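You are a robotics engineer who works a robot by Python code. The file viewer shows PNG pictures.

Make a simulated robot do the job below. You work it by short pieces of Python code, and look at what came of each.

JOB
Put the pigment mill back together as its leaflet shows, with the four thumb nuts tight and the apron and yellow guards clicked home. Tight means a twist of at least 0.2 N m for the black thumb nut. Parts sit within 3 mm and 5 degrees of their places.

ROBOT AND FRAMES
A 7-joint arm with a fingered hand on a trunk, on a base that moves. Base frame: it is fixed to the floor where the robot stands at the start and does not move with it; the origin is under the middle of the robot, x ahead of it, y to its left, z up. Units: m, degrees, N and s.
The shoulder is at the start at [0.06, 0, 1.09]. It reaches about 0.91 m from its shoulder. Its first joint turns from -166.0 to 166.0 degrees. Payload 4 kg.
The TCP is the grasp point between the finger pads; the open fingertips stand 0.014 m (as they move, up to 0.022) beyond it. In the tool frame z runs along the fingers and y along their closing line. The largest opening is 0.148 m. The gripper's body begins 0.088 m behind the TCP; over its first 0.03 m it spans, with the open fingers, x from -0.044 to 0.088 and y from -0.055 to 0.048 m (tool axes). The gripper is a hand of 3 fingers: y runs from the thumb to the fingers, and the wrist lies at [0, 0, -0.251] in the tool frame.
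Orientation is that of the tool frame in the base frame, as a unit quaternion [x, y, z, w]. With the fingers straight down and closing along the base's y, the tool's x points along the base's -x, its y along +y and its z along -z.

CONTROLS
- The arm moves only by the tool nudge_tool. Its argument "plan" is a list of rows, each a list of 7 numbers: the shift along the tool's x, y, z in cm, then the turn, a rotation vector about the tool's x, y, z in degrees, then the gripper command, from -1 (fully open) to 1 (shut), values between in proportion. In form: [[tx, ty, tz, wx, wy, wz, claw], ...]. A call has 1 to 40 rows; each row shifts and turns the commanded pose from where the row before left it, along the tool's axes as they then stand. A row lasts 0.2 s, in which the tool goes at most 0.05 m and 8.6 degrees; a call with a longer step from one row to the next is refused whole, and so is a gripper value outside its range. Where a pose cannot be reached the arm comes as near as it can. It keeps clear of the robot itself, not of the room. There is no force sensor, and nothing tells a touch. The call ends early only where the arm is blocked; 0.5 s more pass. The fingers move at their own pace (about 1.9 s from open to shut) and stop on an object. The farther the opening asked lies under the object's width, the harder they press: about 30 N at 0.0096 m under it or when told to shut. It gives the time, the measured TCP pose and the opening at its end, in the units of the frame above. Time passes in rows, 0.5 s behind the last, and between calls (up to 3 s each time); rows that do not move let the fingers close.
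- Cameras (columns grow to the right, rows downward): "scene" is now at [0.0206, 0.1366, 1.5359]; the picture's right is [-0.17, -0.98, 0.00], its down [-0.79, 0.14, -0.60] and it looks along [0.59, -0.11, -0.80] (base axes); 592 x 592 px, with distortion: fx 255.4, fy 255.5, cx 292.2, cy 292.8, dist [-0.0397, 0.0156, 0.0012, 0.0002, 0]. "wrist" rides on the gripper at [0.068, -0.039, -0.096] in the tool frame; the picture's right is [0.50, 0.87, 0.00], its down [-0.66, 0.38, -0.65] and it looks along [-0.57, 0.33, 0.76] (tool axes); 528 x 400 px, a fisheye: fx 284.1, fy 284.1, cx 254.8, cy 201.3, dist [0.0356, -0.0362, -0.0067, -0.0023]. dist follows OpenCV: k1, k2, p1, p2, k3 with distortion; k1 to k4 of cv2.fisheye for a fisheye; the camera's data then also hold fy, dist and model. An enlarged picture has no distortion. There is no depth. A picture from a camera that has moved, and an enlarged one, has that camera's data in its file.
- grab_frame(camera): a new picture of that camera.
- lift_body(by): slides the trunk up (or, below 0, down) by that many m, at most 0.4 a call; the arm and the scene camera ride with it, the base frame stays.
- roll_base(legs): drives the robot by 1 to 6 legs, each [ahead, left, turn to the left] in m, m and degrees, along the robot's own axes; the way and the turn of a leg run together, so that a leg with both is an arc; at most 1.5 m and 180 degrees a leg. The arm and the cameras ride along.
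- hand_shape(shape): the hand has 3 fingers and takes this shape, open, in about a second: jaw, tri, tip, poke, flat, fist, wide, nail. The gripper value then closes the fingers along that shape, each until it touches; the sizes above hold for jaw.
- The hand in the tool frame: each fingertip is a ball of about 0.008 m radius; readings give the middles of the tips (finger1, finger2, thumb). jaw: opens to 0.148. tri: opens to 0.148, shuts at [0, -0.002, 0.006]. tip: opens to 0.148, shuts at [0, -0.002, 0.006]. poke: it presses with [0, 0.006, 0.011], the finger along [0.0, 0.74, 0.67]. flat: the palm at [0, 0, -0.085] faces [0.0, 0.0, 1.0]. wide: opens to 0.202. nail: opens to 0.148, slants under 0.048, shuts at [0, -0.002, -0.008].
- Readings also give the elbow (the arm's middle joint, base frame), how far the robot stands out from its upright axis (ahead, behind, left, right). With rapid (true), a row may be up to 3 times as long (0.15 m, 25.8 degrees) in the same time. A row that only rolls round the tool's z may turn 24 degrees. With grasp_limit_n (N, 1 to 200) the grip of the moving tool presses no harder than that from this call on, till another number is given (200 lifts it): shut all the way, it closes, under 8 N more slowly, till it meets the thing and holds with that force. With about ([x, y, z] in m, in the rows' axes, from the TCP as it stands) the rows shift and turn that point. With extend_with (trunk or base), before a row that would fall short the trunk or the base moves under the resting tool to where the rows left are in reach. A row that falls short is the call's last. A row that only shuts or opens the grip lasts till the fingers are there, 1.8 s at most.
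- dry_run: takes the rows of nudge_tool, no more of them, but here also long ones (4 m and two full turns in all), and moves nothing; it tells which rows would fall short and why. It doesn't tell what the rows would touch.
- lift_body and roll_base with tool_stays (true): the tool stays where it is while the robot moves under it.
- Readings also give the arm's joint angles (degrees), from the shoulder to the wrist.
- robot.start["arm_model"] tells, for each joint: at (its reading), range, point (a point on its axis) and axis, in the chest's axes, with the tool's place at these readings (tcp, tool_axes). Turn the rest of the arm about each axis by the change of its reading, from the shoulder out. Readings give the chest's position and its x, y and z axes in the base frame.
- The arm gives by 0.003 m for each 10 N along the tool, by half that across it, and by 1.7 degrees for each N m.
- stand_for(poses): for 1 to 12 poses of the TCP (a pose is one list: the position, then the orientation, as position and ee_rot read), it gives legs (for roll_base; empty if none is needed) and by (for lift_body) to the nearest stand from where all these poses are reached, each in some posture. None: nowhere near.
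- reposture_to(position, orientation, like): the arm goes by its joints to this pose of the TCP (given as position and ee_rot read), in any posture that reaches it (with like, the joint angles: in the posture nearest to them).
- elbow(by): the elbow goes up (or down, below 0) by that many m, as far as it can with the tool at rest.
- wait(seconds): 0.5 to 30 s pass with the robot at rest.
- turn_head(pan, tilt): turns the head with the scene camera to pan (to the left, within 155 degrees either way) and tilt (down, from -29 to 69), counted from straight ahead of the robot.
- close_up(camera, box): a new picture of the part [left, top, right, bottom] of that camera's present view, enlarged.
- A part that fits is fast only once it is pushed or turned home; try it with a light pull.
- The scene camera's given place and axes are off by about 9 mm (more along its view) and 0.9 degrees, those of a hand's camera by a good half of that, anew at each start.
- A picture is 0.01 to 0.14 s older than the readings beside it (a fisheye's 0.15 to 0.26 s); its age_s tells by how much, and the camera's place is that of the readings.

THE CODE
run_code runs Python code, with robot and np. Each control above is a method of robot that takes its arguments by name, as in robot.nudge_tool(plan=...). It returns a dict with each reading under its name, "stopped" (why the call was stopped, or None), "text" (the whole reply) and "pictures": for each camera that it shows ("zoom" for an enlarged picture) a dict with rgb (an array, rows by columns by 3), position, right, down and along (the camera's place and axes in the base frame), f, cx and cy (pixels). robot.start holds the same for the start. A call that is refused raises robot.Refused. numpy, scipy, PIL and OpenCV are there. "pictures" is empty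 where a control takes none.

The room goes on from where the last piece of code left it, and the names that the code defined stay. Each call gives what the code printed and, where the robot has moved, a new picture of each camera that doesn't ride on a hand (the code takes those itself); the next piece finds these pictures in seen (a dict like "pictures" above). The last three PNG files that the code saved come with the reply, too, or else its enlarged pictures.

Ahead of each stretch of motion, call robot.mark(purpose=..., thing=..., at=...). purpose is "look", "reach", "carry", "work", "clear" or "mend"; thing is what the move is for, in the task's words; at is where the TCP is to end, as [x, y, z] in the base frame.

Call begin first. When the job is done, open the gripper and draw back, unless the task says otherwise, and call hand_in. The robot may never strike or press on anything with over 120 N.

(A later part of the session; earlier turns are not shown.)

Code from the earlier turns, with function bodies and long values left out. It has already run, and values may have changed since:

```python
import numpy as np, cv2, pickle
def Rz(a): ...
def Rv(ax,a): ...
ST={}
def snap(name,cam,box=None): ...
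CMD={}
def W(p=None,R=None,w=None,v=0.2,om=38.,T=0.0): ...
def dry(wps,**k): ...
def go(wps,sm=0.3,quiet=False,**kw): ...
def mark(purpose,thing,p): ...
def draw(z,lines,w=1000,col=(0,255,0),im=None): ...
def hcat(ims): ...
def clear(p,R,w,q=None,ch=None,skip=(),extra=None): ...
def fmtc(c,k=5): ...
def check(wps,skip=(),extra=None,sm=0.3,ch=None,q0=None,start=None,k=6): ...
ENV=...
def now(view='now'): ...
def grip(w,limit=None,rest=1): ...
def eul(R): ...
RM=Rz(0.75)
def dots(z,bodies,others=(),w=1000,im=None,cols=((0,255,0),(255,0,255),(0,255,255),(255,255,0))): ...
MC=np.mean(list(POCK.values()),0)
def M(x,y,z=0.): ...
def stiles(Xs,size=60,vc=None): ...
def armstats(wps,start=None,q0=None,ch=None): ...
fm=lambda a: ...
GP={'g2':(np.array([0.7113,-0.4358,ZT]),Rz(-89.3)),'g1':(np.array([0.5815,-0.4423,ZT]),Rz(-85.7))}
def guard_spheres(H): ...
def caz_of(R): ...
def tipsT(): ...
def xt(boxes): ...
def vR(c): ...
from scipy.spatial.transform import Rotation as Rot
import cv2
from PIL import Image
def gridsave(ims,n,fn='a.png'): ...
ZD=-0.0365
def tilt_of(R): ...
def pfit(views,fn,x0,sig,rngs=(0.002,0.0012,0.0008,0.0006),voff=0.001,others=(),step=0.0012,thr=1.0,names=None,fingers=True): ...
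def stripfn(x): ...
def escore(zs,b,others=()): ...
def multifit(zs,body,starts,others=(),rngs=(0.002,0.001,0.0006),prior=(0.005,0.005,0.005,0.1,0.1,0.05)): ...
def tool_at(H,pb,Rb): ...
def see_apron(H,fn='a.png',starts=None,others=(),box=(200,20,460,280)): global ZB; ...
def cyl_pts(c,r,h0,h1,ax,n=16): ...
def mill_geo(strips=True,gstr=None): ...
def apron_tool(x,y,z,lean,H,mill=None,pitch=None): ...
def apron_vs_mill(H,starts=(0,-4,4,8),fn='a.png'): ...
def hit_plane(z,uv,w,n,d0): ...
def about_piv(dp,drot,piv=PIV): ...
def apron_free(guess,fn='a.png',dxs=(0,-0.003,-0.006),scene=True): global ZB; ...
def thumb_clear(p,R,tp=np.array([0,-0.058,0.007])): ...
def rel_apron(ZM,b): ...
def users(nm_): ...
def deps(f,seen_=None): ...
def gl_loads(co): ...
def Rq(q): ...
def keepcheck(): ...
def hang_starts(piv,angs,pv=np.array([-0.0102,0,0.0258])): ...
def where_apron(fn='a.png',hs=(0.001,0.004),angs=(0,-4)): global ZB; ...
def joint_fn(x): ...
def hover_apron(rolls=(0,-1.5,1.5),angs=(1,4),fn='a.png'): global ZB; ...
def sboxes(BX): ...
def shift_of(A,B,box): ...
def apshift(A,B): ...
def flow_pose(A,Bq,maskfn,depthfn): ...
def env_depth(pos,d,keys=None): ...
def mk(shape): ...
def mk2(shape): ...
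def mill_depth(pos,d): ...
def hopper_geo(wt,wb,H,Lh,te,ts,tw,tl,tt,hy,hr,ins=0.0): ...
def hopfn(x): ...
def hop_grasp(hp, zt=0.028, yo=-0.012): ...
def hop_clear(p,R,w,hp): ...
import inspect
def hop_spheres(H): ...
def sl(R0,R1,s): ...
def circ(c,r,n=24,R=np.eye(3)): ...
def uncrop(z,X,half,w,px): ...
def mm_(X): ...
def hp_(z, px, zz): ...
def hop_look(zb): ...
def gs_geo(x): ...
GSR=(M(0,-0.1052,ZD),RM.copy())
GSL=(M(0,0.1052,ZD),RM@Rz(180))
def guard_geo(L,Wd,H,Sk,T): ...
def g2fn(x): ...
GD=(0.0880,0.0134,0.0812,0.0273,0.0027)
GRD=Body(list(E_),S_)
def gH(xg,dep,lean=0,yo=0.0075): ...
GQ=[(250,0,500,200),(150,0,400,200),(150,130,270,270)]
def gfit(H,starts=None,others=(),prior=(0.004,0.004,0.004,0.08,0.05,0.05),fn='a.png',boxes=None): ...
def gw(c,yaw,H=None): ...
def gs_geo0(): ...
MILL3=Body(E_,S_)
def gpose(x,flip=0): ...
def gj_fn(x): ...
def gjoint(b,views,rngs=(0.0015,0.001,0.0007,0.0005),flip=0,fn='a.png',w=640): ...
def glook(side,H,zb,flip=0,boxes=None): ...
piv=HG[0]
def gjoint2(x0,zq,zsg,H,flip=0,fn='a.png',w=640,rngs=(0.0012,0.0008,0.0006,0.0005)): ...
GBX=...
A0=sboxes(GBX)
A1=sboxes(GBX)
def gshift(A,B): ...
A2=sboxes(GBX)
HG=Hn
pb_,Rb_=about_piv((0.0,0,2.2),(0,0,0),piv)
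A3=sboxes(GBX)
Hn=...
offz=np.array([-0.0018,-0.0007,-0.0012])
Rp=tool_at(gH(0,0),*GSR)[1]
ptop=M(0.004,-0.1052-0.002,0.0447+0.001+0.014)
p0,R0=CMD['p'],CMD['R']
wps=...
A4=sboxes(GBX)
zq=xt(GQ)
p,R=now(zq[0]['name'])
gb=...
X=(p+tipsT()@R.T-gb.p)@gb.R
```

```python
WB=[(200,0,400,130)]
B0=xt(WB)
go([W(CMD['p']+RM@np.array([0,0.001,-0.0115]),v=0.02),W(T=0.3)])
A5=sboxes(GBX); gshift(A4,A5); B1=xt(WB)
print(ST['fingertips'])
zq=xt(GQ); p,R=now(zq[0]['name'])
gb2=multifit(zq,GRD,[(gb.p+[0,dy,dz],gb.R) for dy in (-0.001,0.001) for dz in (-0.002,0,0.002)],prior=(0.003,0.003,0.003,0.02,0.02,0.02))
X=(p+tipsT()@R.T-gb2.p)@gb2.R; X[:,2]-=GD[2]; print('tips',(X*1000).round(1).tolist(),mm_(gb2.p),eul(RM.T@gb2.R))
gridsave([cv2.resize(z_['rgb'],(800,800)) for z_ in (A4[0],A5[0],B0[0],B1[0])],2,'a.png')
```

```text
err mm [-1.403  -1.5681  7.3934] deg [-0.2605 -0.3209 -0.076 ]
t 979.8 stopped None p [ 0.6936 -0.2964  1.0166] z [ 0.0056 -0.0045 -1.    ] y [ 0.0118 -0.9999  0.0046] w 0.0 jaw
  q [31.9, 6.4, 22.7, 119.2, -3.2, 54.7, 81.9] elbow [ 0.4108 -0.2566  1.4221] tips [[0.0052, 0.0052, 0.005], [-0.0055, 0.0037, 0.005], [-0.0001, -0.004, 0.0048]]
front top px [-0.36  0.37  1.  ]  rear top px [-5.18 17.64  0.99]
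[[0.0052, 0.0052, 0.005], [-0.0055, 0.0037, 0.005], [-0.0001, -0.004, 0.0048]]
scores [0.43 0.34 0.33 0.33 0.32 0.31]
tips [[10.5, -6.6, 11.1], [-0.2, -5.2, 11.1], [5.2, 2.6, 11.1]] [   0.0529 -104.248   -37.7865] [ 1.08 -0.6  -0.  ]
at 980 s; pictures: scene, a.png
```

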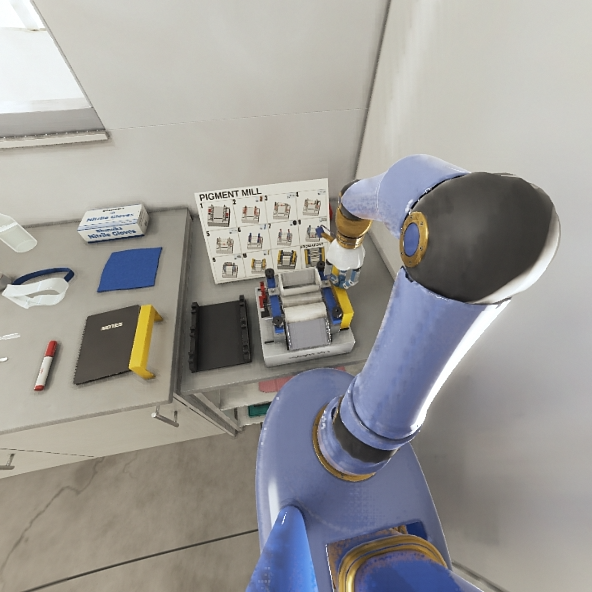

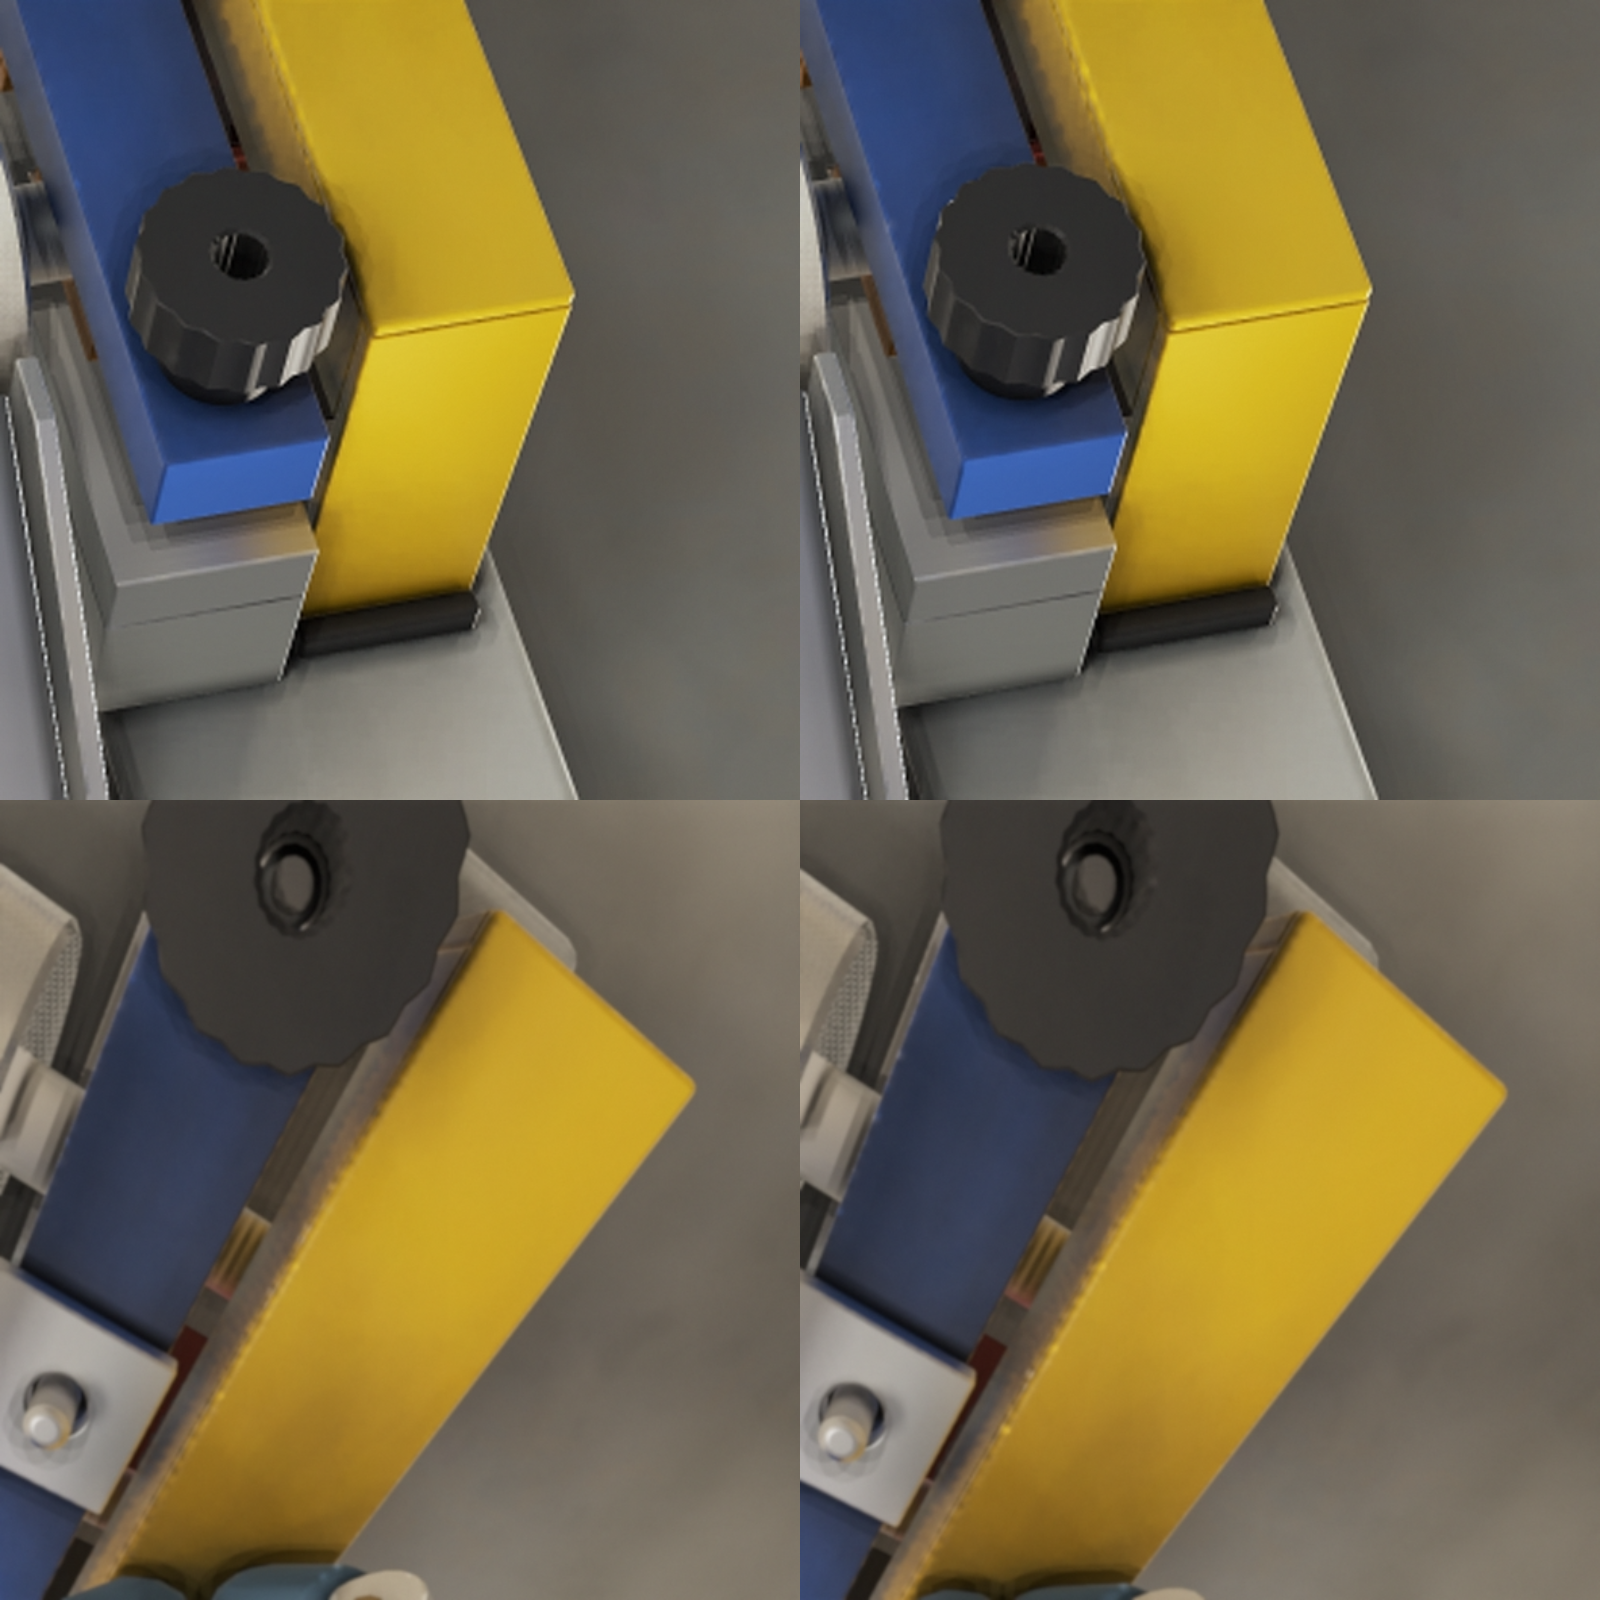

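```python
G1=(GP['g1'][0],GP['g1'][1]@Rz(180))
zsg=stiles([G1[0]+[0.05,0,0.04],G1[0]+[-0.05,0,0.04]],size=55)
gs=multifit(zsg,GRD,[(G1[0]+[dx,dy,0],G1[1]) for dx in (-0.002,0,0.002) for dy in (-0.002,0,0.002)],prior=(0.004,0.004,0.0007,0.005,0.005,0.03)); print('scene',gs.p,eul(gs.R))
G1=(np.r_[gs.p[:2],0.900],Rz(eul(gs.R)[2]))
HG1=gH(0.022,0.0045); pg1,Rg1=tool_at(HG1,*G1); print(pg1,caz_of(Rg1))
p0,R0=CMD['p'],CMD['R']
wps=[W(p0+[0,0,0.022],R0,0.0,v=0.08),
     W(np.array([0.688,-0.285,1.078]),vR(45),0.02,v=0.18,om=60),
     W(np.array([0.665,-0.10,1.105]),vR(110),0.058,v=0.24,om=60),
     W(np.array([0.638,0.10,1.085]),vR(175),0.058,v=0.24,om=60),
     W(pg1+[0,-0.01,0.055],Rg1,0.058,v=0.22,om=60),
     W(pg1+[0,0,0.024],Rg1,0.058,v=0.1),W(T=0.35)]
print(check(wps)); print(fm(armstats(wps))); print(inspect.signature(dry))
try: print(dry(wps))
except Exception as e: print(e)
```

```text
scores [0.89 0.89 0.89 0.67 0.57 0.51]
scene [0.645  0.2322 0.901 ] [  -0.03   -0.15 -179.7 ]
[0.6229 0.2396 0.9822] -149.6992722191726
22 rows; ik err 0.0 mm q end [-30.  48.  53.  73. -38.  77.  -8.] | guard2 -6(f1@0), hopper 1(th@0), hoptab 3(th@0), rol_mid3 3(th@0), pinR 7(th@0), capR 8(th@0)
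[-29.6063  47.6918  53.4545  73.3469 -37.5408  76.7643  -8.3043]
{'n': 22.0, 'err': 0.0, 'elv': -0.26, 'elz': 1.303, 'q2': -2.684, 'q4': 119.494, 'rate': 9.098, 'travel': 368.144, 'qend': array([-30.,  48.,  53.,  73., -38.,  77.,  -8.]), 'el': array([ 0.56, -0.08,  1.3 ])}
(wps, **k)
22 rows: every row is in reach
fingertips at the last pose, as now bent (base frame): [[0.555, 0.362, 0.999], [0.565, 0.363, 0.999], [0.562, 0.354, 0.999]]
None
at 980 s; pictures: scene, 2518_zoom.png, 2519_zoom.png
```

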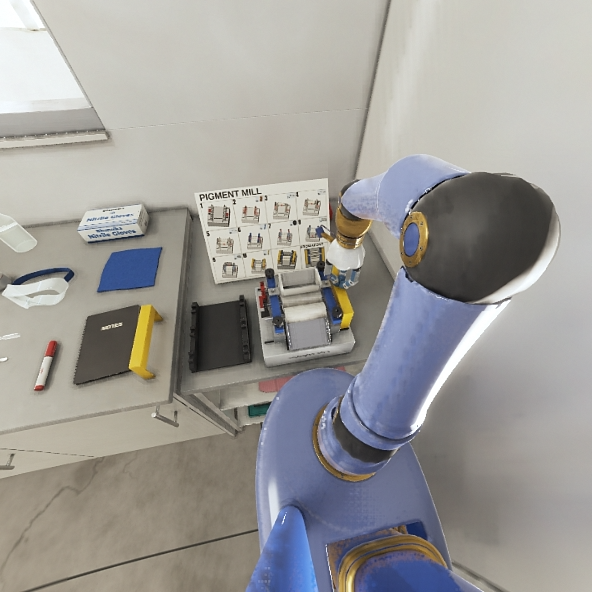

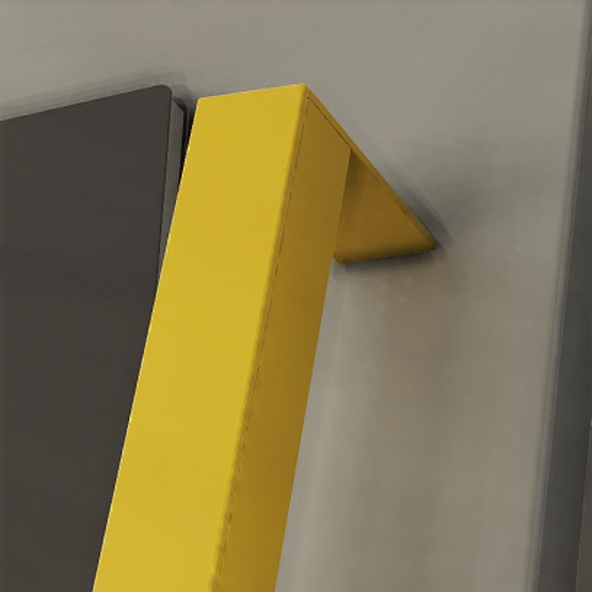

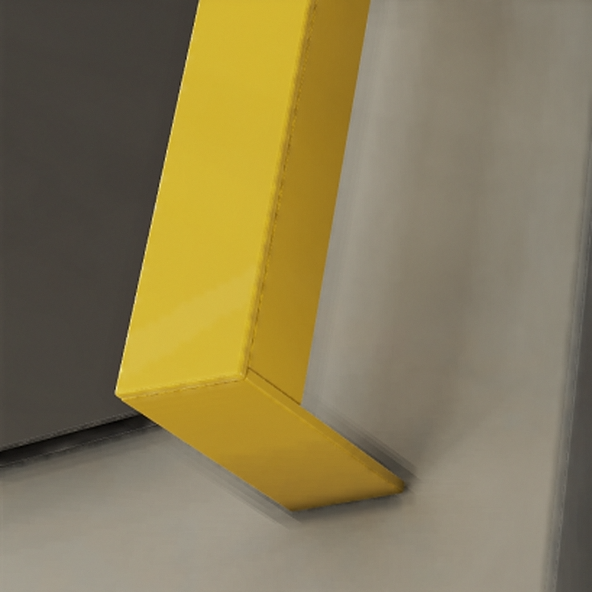

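```python
print(check(wps[1:],start=(wps[0]['p'] if isinstance(wps[0],dict) else p0+[0,0,0.022],R0,0.0)) if False else '')
mark('reach','yellow guard',pg1)
go(wps,rapid=True,grasp_limit_n=30)
z=snap('now','wrist'); p,R=now(); print((p-CMD['p'])*1000,caz_of(R),tilt_of(R))
zw=snap('g1_a','wrist')
GQ1=[(230,0,430,200),(130,130,330,330),(140,200,260,320)]
zq=xt(GQ1)
gb=multifit(zq,GRD,[(G1[0]+np.array([dx,dy,dz]),G1[1]) for dx in (-0.002,0.002) for dy in (-0.002,0,0.002) for dz in (-0.0015,0.0015)],prior=(0.005,0.005,0.003,0.01,0.01,0.05))
print(gb.p,eul(gb.R))
hcat([draw(z_,gb.lines(),w=640) for z_ in zq]).save('a.png')
Ar=sboxes(GBX); gshift(A3,Ar)
```

```text
err mm [-2.9477 -1.1878 -2.4   ] deg [-0.114   0.0112 -0.0938]
t 984.3 stopped None p [0.62   0.2384 1.0038] z [-0.0002 -0.002  -1.    ] y [-0.0036  1.     -0.002 ] w 0.0582 jaw
  q [-29.0, 48.0, 54.9, 74.1, -38.7, 77.0, -7.1] elbow [ 0.5575 -0.0774  1.3016] tips [[0.032, 0.0176, 0.0064], [-0.0326, 0.0185, 0.0063], [0.0004, -0.036, 0.0056]]
[-1.7471 -1.1279 -2.3727] -149.67086705475938 (np.float64(0.2838553365513972), np.float64(-70.65877892736454))
scores [0.84 0.84 0.84 0.84 0.65 0.62]
[0.6456 0.2304 0.901 ] [  -0.07   -0.31 -179.64]
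front top px [0.22 0.23 0.99]  rear top px [-0.16  0.07  0.98]
at 984 s; pictures: scene, a.png
```

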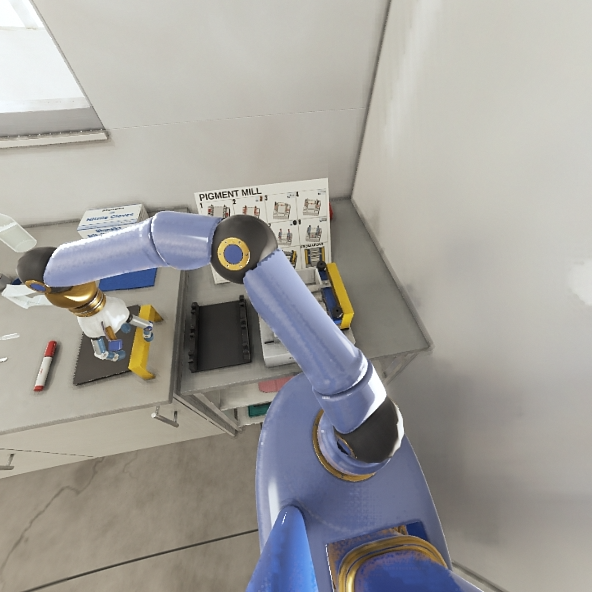

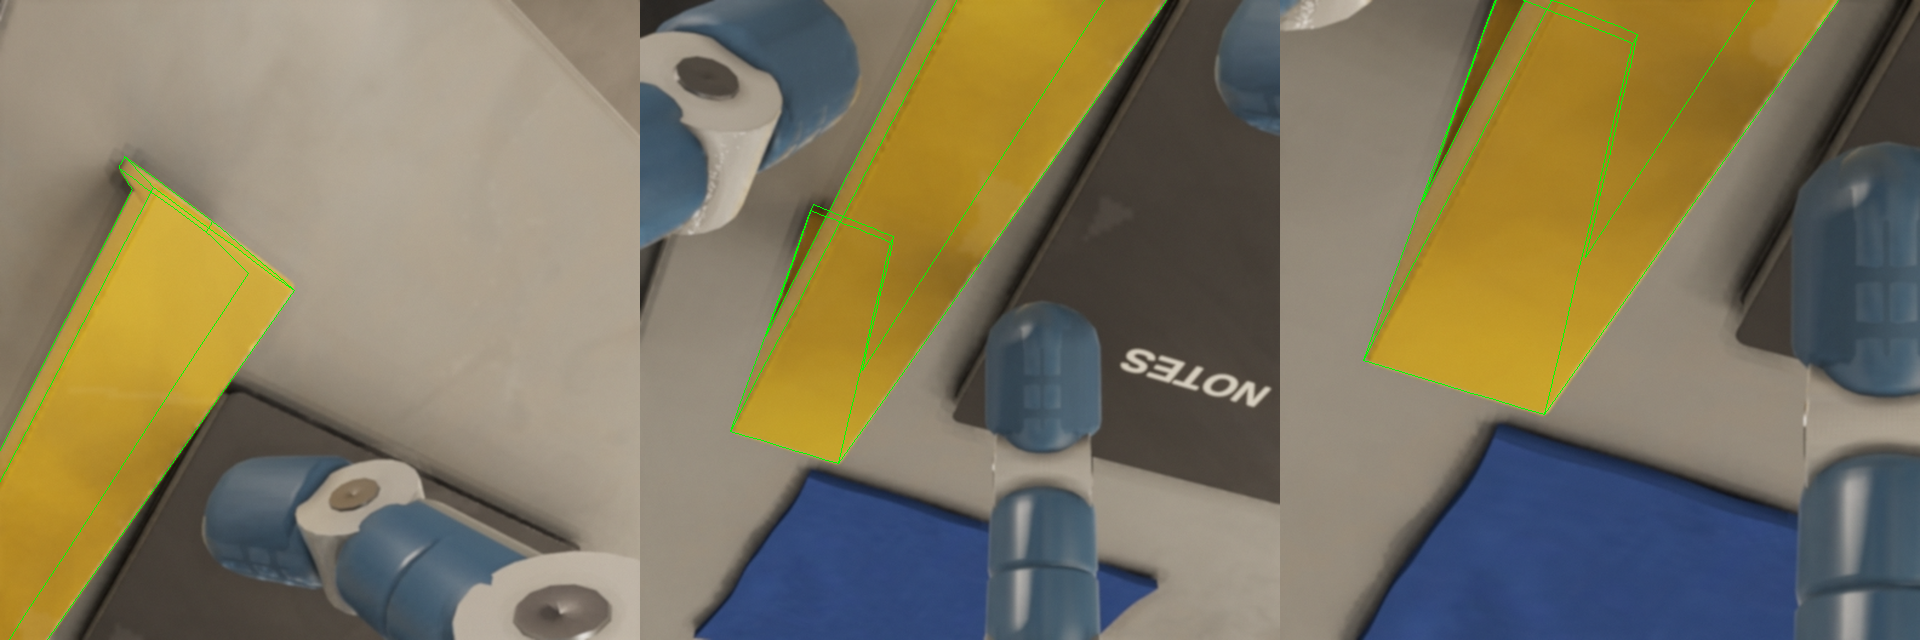

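```python
p,R=now(zq[0]['name'])
HG1=gH(0.022,0.0042); pg1,Rg1=tool_at(HG1,gb.p,Rz(eul(gb.R)[2]))
d=pg1-p; print(d*1000)
go([W(CMD['p']+d,Rg1,0.054,v=0.06),W(T=0.35)])
GQ1=[(250,0,450,200),(130,150,330,350),(130,220,250,340),(170,50,370,250)]
def gfit(H,starts=None,others=(),prior=(0.004,0.004,0.004,0.08,0.05,0.05),fn='a.png',boxes=None,xg=0.022):
    snap('now','wrist'); p,R=now()
    zq=xt(boxes or GQ1); p,R=now(zq[0]['name'])
    pb,Rb=p+R@H[0],R@H[1]
    piv_=np.array([xg,0,GD[2]-0.005])
    st=[]
    for (dx,dy,dz,rx,ry) in (starts or [(0,0,0,0,0),(0,0,0.0015,0,0),(0,0,-0.0015,0,0)]):
        R2=Rb@Rv([1,0,0],rx)@Rv([0,1,0],ry); st.append((pb+Rb@(piv_+np.array([dx,dy,dz]))-R2@piv_,R2))
    b=multifit(zq,GRD,st,others=others,prior=prior)
    Hn=(R.T@(b.p-p),R.T@b.R)
    X=(tipsT()-Hn[0])@Hn[1]; X[:,2]-=GD[2]
    print('tips in guard (mm, z from top)',(X*1000).round(1).tolist())
    print('change in hand: deg',np.degrees(Rot.from_matrix(H[1].T@Hn[1]).as_rotvec()).round(2),'grip point mm',(H[1].T@(Hn[0]+Hn[1]@piv_-H[0]-H[1]@piv_)*1000).round(2))
    if fn: hcat([draw(z_,b.lines(),w=490) for z_ in zq]).save(fn)
    return Hn,b,zq
Hn,gb,zq=gfit(HG1,starts=[(0,dy,dz,0,0) for dy in (-0.001,0.001) for dz in (-0.0015,0,0.0015)],prior=(0.004,0.004,0.004,0.01,0.01,0.05))
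```

```text
[  2.3857  -0.6609 -20.3243]
err mm [-2.5298 -0.7911 -2.5757] deg [-0.114   0.0111 -0.1538]
t 985.5 stopped None p [0.6228 0.2381 0.9833] z [-0.0002 -0.002  -1.    ] y [-0.0036  1.     -0.002 ] w 0.0545 jaw
  q [-28.9, 49.1, 53.9, 75.8, -39.4, 74.4, -6.7] elbow [ 0.564  -0.0737  1.2963] tips [[0.0298, 0.0168, 0.006], [-0.0292, 0.0174, 0.0062], [0.0001, -0.0355, 0.0053]]
scores [0.8 0.8 0.8 0.8 0.8 0.8]
tips in guard (mm, z from top) [[51.5, -24.1, -4.0], [-7.5, -24.6, -4.2], [21.8, 28.2, -3.2]]
change in hand: deg [-0.14 -0.02  0.04] grip point mm [ 0.32 -0.24 -0.73]
at 986 s; pictures: scene, a.png
```

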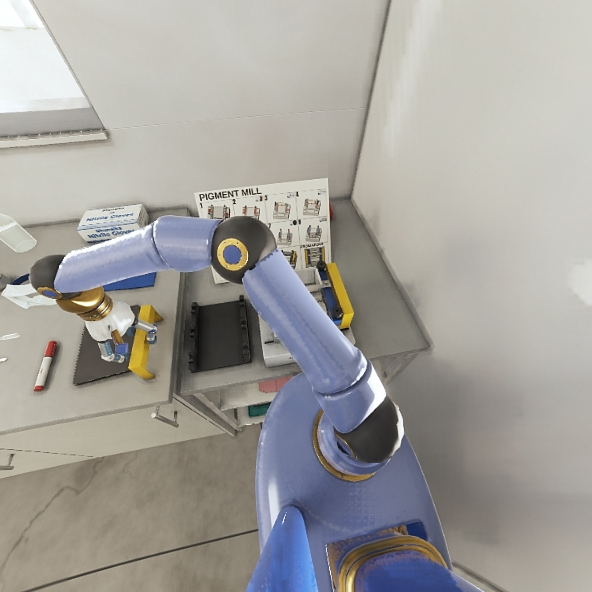

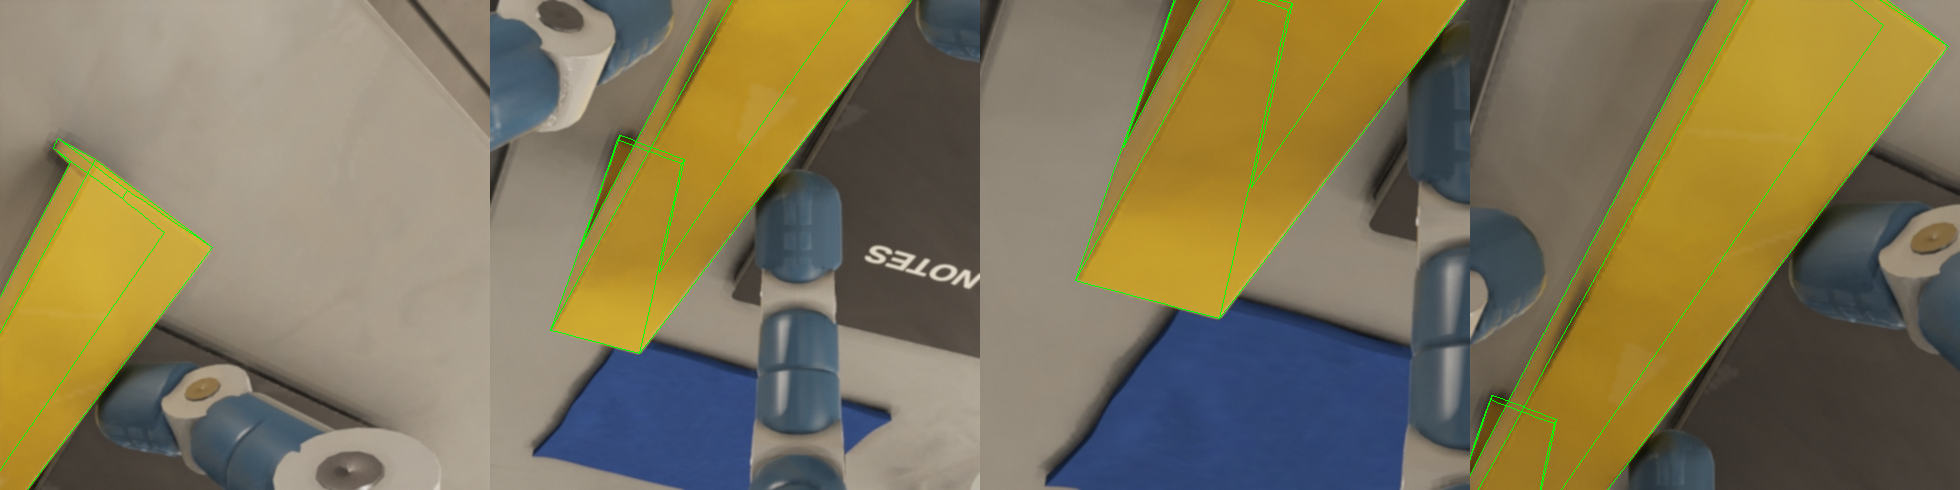

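```python
go([W(CMD['p']+[0,0,-0.0007],w=0.047,v=0.02)],quiet=True)
grip(0.028,10)
Hc,gb,zq=gfit(HG1,starts=[(0,0,dz,rx,0) for dz in (0,) for rx in (-3,-1.5,0,1.5)],prior=(0.004,0.004,0.004,0.1,0.05,0.05),fn=None)
Xc=(tipsT()-Hc[0])@Hc[1]; Xc[:,2]-=GD[2]
if (Xc[:,2]<-0.002).all():
    ps,Rs=tool_at(Hc,*GSL)
    mark('carry','yellow guard',ps)
    go([W(CMD['p']+[0,0,0.012],v=0.05),W(T=0.35)])
    Hn,gb,zq=gfit(Hc,starts=[(0,0,0,rx,ry) for rx in (-5,-3.5,-2,0) for ry in (-1.5,0)],prior=(0.004,0.004,0.004,0.1,0.05,0.05))
    print(gb.p,eul(gb.R))
```

```text
err mm [-2.3521 -0.4191 -2.3757] deg [-0.114   0.0111 -0.1538]
t 988.0 width 0.0342 r [0.023  0.0221 0.0253] z [0.0043 0.0037 0.0064] None
scores [0.81 0.81 0.81 0.47]
tips in guard (mm, z from top) [[40.1, -20.6, -4.8], [3.3, -19.5, -4.0], [21.3, 18.3, -5.3]]
change in hand: deg [-2.19 -0.18 -0.13] grip point mm [ 0.4  -0.49  0.92]
err mm [-2.1395 -1.3808 -1.5757] deg [-0.114   0.0111 -0.1538]
t 989.1 stopped None p [0.6232 0.2375 0.9956] z [-0.0002 -0.002  -1.    ] y [-0.0036  1.     -0.002 ] w 0.0343 jaw
  q [-28.9, 48.4, 54.2, 74.8, -38.8, 75.8, -7.3] elbow [ 0.5615 -0.0781  1.2993] tips [[0.0175, 0.012, 0.0042], [-0.0183, 0.012, 0.0034], [0.0008, -0.0256, 0.0061]]
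scores [0.86 0.86 0.74 0.6  0.59 0.59]
tips in guard (mm, z from top) [[39.0, -20.2, -5.7], [3.3, -20.1, -4.3], [22.5, 17.5, -5.1]]
change in hand: deg [-1.16 -0.71  0.32] grip point mm [-0.01  1.1   0.46]
[0.6434 0.2345 0.9139] [  -3.07   -0.91 -179.57]
at 989 s; pictures: scene, a.png
```

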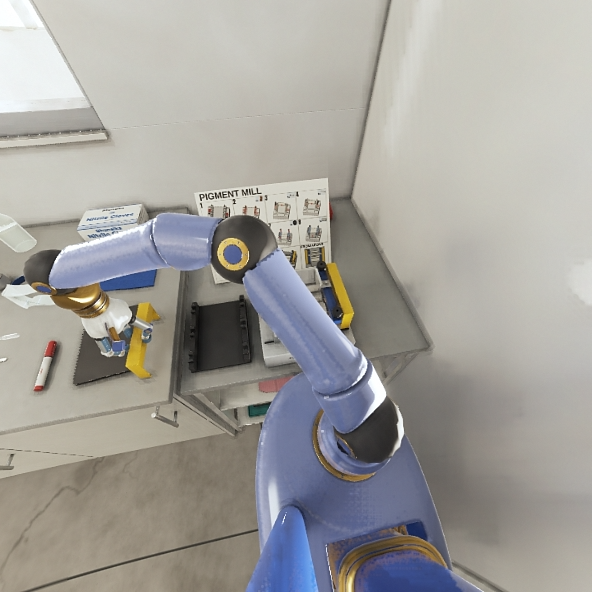

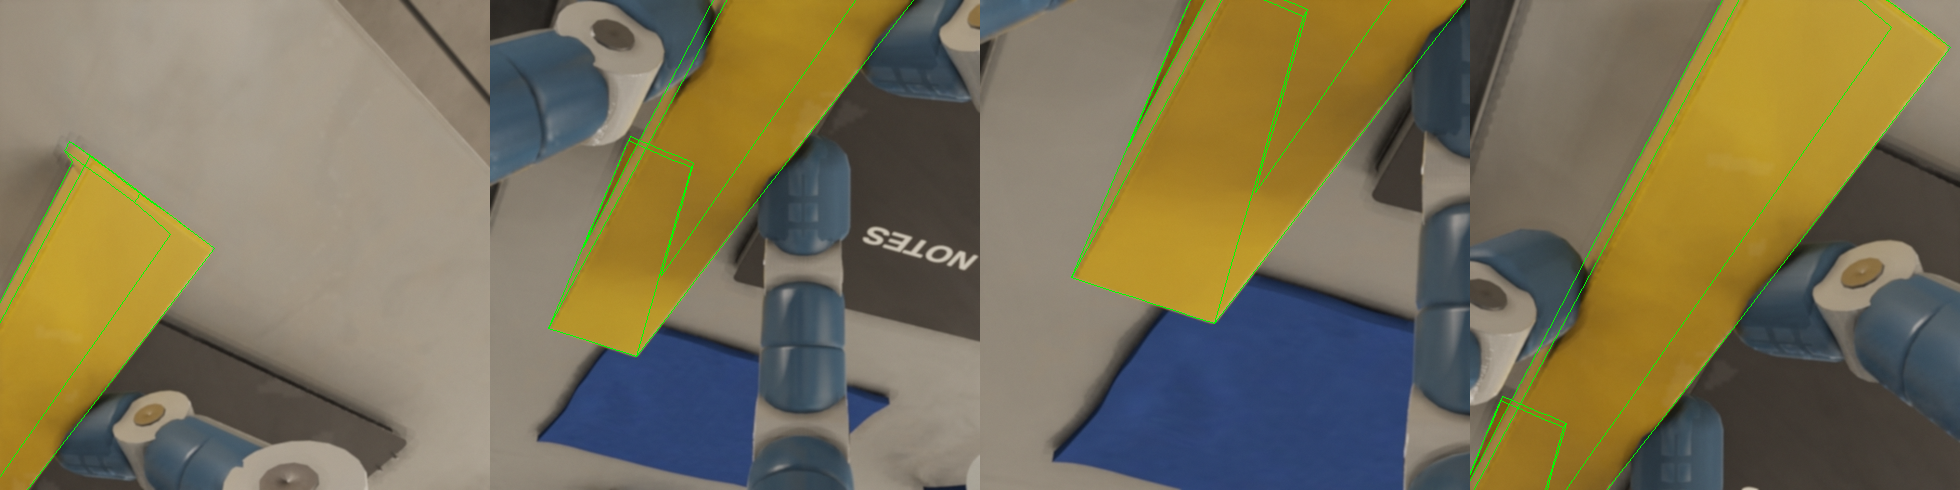

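```python
HG=Hn; G1OLD=ENV.pop('guard1')
hov=M(0.001,0.1105,ZD+0.042)
wps=[W(*gw([0.646,0.225,0.945],180.4),v=0.12),
     W(*gw([0.665,0.10,0.968],180.6),v=0.2),
     W(*gw(hov+[-0.002,0.035,0.004],180.75),v=0.2),
     W(*gw(hov,180.75),v=0.06),W(T=0.4)]
c_=check(wps,extra=guard_spheres(HG)); print(fm(armstats(wps))); dry(wps)
ps,Rs=tool_at(HG,*GSL); print(fmtc(clear(ps,Rs,0.04)),'|',fmtc(clear(ps,Rs,0.052)))
```

```text
15 rows; ik err 0.0 mm q end [ 36.  14.  73. 115. -19.  63. -45.] | nutL3 8(held@13), railL 8(held@13), nutL1 9(held@13), capL 10(held@13), rol_rear2 11(held@12), counter 13(held@0)
{'n': 15.0, 'err': 0.0, 'elv': -0.259, 'elz': 1.298, 'q2': 14.259, 'q4': 115.069, 'rate': 9.1, 'travel': 247.048, 'qend': array([ 36.,  14.,  73., 115., -19.,  63., -45.]), 'el': array([ 0.44, -0.26,  1.42])}
15 rows: every row is in reach
fingertips at the last pose, as now bent (base frame): [[0.645, 0.071, 1.036], [0.68, 0.078, 1.037], [0.67, 0.037, 1.037]]
capL 1(th), hopper 9(th), rol_mid2 16(th), blkL2 18(th), blkL3 18(th) | capL 1(th), hopper 8(th), hopperlow 18(th), blkL2 18(th), blkL3 19(th)
at 989 s; pictures: scene
```

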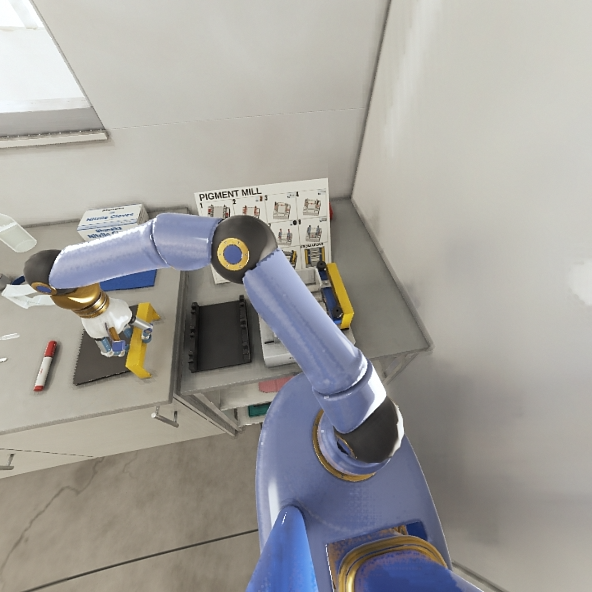

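```python
go(wps)
Hn,gb,zq=gfit(HG,starts=[(0,0,0,rx,ry) for rx in (-1.5,0,1.5) for ry in (-1,0,1)],prior=(0.003,0.003,0.003,0.05,0.05,0.05),fn=None,others=[MILL3.at(MC,RM)])
print('guard (wrist)',mm_(gb.p),eul(RM.T@gb.R@Rz(180)))
zq+=xt([(150,0,330,150)])
zsg=stiles([M(-0.088,0.105,0.0),M(0.06,0.105,0.03)],size=45)
xj,oj=gjoint2(mm_(gb.p)-[0,0,ZD*1000],zq,zsg,Hn,flip=180,rngs=(0.002,0.0012,0.0008,0.0005))
```

```text
err mm [-3.0728 -0.6148 -3.3913] deg [-0.0825 -0.0059  0.127 ]
t 992.2 stopped None p [ 0.6626 -0.0714  1.0396] z [ 0.0164 -0.0598 -0.9981] y [-0.0113  0.9981 -0.06  ] w 0.0334 jaw
  q [37.8, 14.3, 74.9, 115.8, -19.4, 63.1, -44.5] elbow [ 0.4366 -0.2613  1.416 ] tips [[0.0147, 0.0121, 0.0028], [-0.0154, 0.011, 0.0042], [0.0008, -0.0256, 0.0061]]
scores [0.86 0.86 0.86 0.59 0.57 0.57]
tips in guard (mm, z from top) [[36.3, -19.8, -5.0], [6.2, -18.5, -5.0], [22.5, 18.1, -4.7]]
change in hand: deg [-1.15 -1.46  0.03] grip point mm [-0.06 -0.58 -0.03]
guard (wrist) [ -3.2333 110.5917   2.5438] [0.95 1.37 0.23]
n [373, 331, 263, 577, 656, 769, 263] med res mm 0.12
x=-0.0040(0.0001) y=0.1125(0.0001) z=0.0061(0.0003) rx=0.9639(0.0494) ry=1.0991(0.0661) rz=0.1804(0.0192)
{'s992.2': [-0.2, 0.1, 0.2], 'w992.2': [0.9, -1.9, -3.9]}
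 foot -1 [ -4.  112.3  44.3]  top [ -2.5 110.9  44.3]
 foot 1 [ -4.  112.8  41. ]  top [ -2.5 111.5  40.9]
at 992 s; pictures: scene, a.png
```

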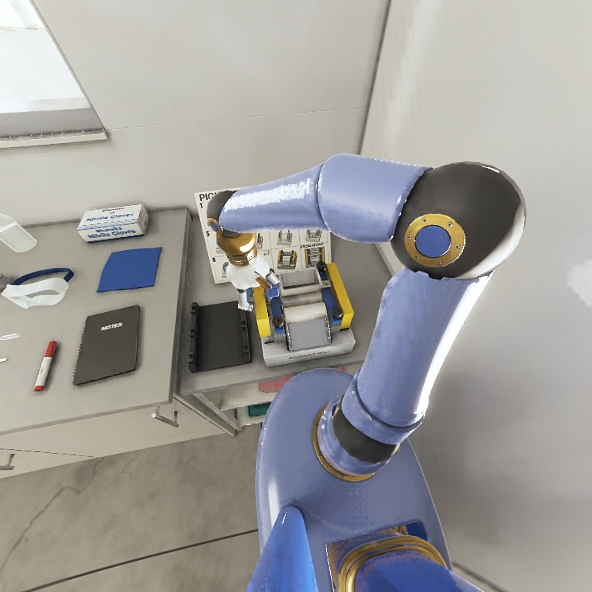

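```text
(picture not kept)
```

```python
def mill_w(zq,gb,c0=(0,0,0)):
    st=[(MC+np.array(c0)/1000+np.array([dx,dy,dz]),RM) for dx in (-0.002,0,0.002) for dy in (-0.0015,0,0.0015) for dz in (-0.003,0)]
    mb=multifit(zq,MILL3,st,others=[gb],rngs=(0.0012,0.0008,0.0005),prior=(0.003,0.003,0.003,0.004,0.004,0.006))
    print('mill by wrist',mm_(mb.p),eul(RM.T@mb.R))
    x=mb.R.T@(gb.p-mb.p)*1000-[0,0,ZD*1000]; e=eul(mb.R.T@gb.R@Rz(180)); print('guard in mill',x,e)
    return mb,x,e
mb,xw,ew=mill_w([zq[0],zq[3],zq[4]],gb)
hcat([dots(z_,[mb,gb],w=900) for z_ in (zq[0],zq[4])]).save('a.png')
```

```text
scores [0.72 0.71 0.7  0.65 0.61 0.55]
mill by wrist [-0.495  -2.0509 -1.5419] [ 0.12 -0.43 -0.01]
guard in mill [ -2.7251 112.6507  40.3656] [0.83 1.8  0.23]
at 992 s; pictures: a.png
```

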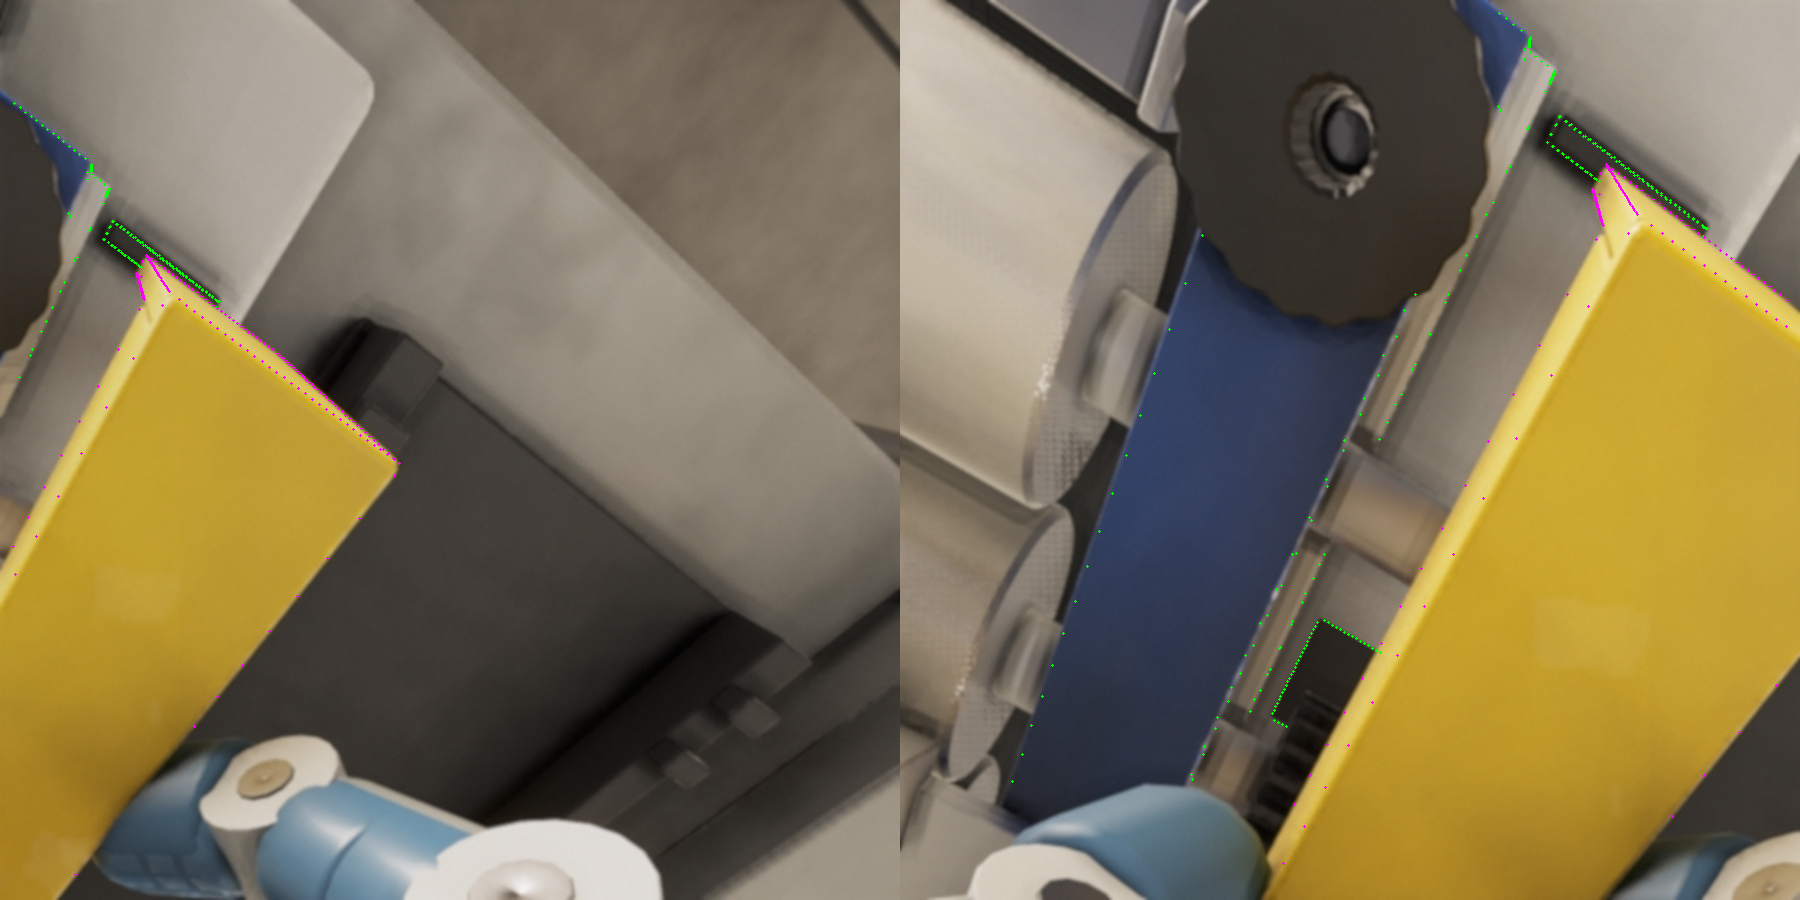

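```python
HG=Hn; piv=HG[0]
pa,Ra=about_piv((2.8,-7.2,-8),(-0.9,-1.15,-0.2),piv)
pb_,Rb_=about_piv((2.8,-7.2,-31.5),(-0.9,-1.15,-0.2),piv)
go([W(pa,Ra,v=0.035),W(pb_,Rb_,v=0.045),W(T=0.4)])
def lookL(H,x0):
    Hn,gb,zq=gfit(H,starts=[(0,0,dz,rx,ry) for dz in (0,) for rx in (-0.8,0,0.8) for ry in (-0.8,0,0.8)],prior=(0.003,0.003,0.003,0.05,0.05,0.05),fn=None,others=[MILL3.at(MC,RM)])
    print('guard (wrist)',mm_(gb.p)-[0,0,ZD*1000],eul(RM.T@gb.R@Rz(180)))
    zq+=xt([(150,0,330,150),(250,10,350,100)])
    mb,xw,ew=mill_w([zq[0],zq[3],zq[4],zq[5]],gb,mm_(gb.p)-np.array(x0)-[0,0,ZD*1000]+[0,0,1.5])
    zsg=stiles([M(-0.088,0.105,0.0)],size=40)
    xj,oj=gjoint2(xw,zq,zsg,Hn,flip=180,fn=None)
    hcat([dots(zq[5],[mb,gb],w=800),Image.fromarray(zsg[0]['rgb']).resize((800,800),Image.LANCZOS)]).save('a.png')
    return Hn,gb,zq,zsg
Hn,gb,zq,zsg=lookL(HG,(0,105.3,9.5))
```

```text
err mm [-1.9951 -0.7642 -2.4695] deg [ 0.0125  0.0667 -0.104 ]
t 994.1 stopped None p [ 0.6649 -0.0774  1.0085] z [ 0.0349 -0.0737 -0.9967] y [-0.0025  0.9973 -0.0739] w 0.0334 jaw
  q [33.6, 16.7, 70.7, 119.8, -24.2, 57.9, -40.1] elbow [ 0.4517 -0.2625  1.4127] tips [[0.0147, 0.0121, 0.0028], [-0.0154, 0.011, 0.0042], [0.0008, -0.0256, 0.0061]]
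scores [0.85 0.85 0.85 0.85 0.85 0.85]
tips in guard (mm, z from top) [[36.3, -19.8, -5.0], [6.2, -18.5, -5.1], [22.6, 18.0, -4.7]]
change in hand: deg [-0.11 -0.04  0.02] grip point mm [-0.04  0.04  0.03]
guard (wrist) [  1.445  105.6758   7.145 ] [ 0.36  0.35 -0.24]
scores [0.85 0.83 0.77 0.77 0.76 0.75]
mill by wrist [ 1.6678 -0.0328 -2.5223] [ 0.49  0.25 -0.03]
guard in mill [ -0.1588 105.4756   8.7653] [-0.13  0.09 -0.21]
n [405, 398, 316, 562, 603, 378, 718] med res mm 0.10
x=-0.0002(0.0001) y=0.1058(0.0001) z=-0.0290(0.0002) rx=0.3924(0.0483) ry=0.4239(0.0530) rz=-0.2553(0.0184)
{'s994.1': [-1.3, 0.2, 2.6], 'w994.1': [1.6, -0.1, -0.3]}
 foot -1 [ -0.2 106.2   8.1]  top [  0.4 105.7   8.1]
 foot 1 [ -0.2 105.4   6.8]  top [  0.4 104.9   6.8]
at 994 s; pictures: scene, a.png
```

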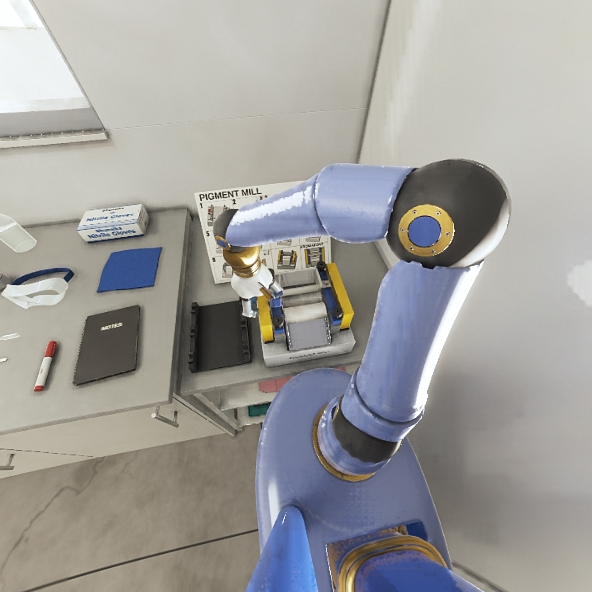

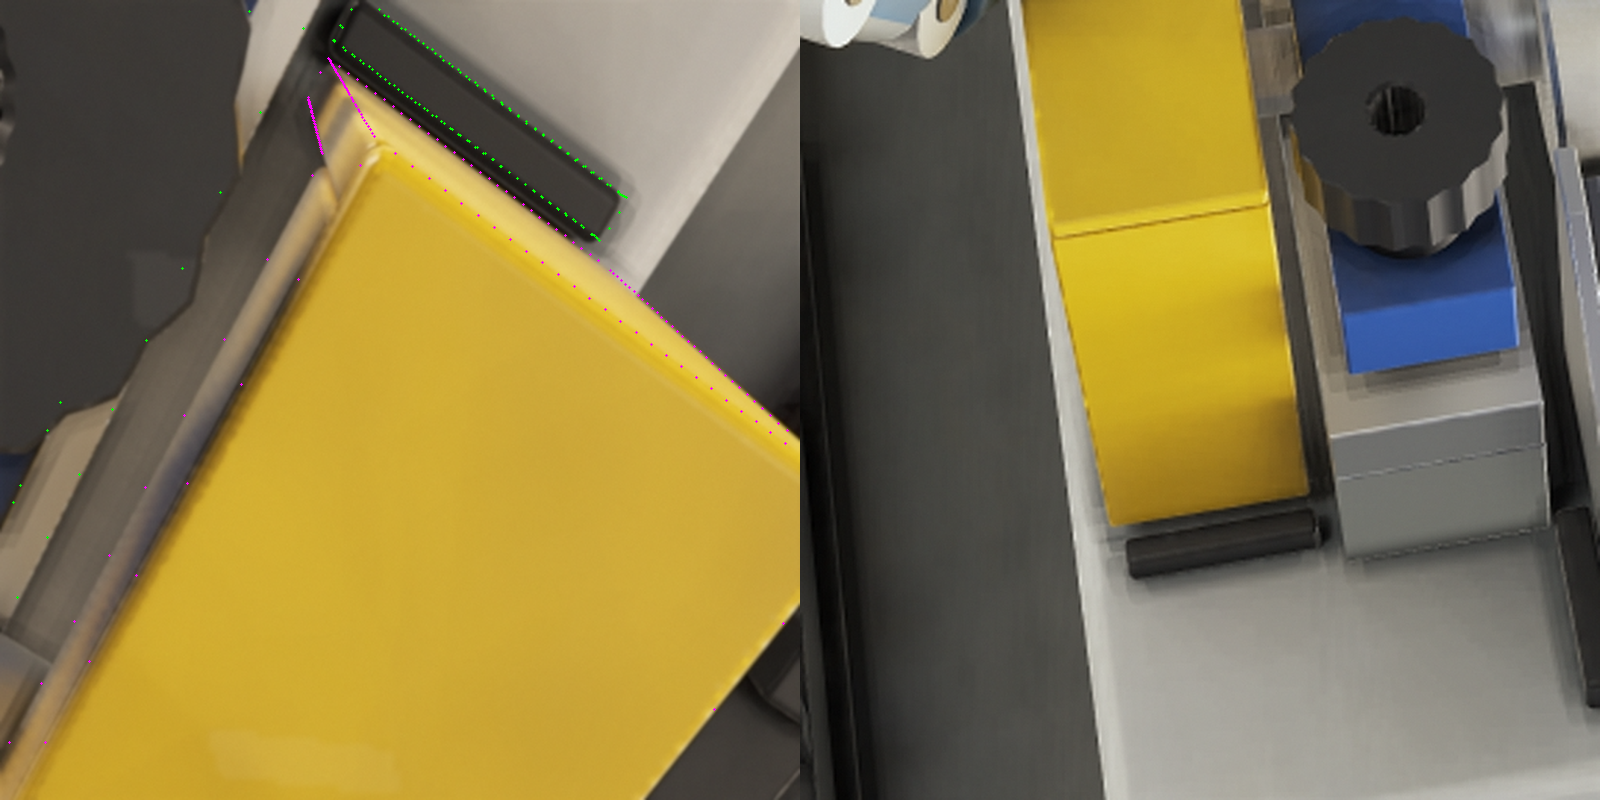

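```python
HG=Hn; piv=HG[0]
pb_,Rb_=about_piv((0.0,-0.7,-5.2),(-0.3,0,0.25),piv)
go([W(pb_,Rb_,v=0.018),W(T=0.4)])
Hn,gb,zq,zsg=lookL(HG,(0,105.2,3))
```

```text
err mm [-1.5761 -0.9826 -3.1293] deg [-0.1439  0.2453  0.0989]
t 995.2 stopped None p [ 0.6653 -0.078   1.0026] z [ 0.0325 -0.0814 -0.9962] y [-0.0106  0.9966 -0.0818] w 0.0335 jaw
  q [32.4, 17.4, 69.8, 120.1, -25.4, 57.7, -39.4] elbow [ 0.455  -0.2633  1.409 ] tips [[0.0147, 0.0121, 0.0028], [-0.0154, 0.011, 0.0042], [0.0008, -0.0256, 0.0061]]
scores [0.85 0.84 0.84 0.84 0.84 0.84]
tips in guard (mm, z from top) [[36.3, -19.9, -5.1], [6.2, -18.5, -5.2], [22.6, 18.0, -4.7]]
change in hand: deg [-0.13 -0.01  0.02] grip point mm [0.01 0.02 0.02]
guard (wrist) [  0.2772 104.5427   2.8285] [0.02 0.57 0.33]
scores [0.88 0.88 0.79 0.78 0.76 0.74]
mill by wrist [ 0.9052 -0.3059  0.157 ] [0.08 0.33 0.21]
guard in mill [ -0.0537 104.8031   2.5249] [-0.06  0.23  0.13]
n [420, 378, 309, 529, 589, 384, 738] med res mm 0.10
x=-0.0001(0.0001) y=0.1049(0.0001) z=-0.0340(0.0002) rx=0.0172(0.0494) ry=0.6278(0.0515) rz=0.3361(0.0182)
{'s995.2': [-0.9, 0.2, 1.9], 'w995.2': [0.3, -0.5, 0.4]}
 foot -1 [  0.  104.4   3.4]  top [  0.8 104.4   3.4]
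 foot 1 [ -0.1 105.5   1.5]  top [  0.8 105.4   1.5]
at 995 s; pictures: scene, a.png
```

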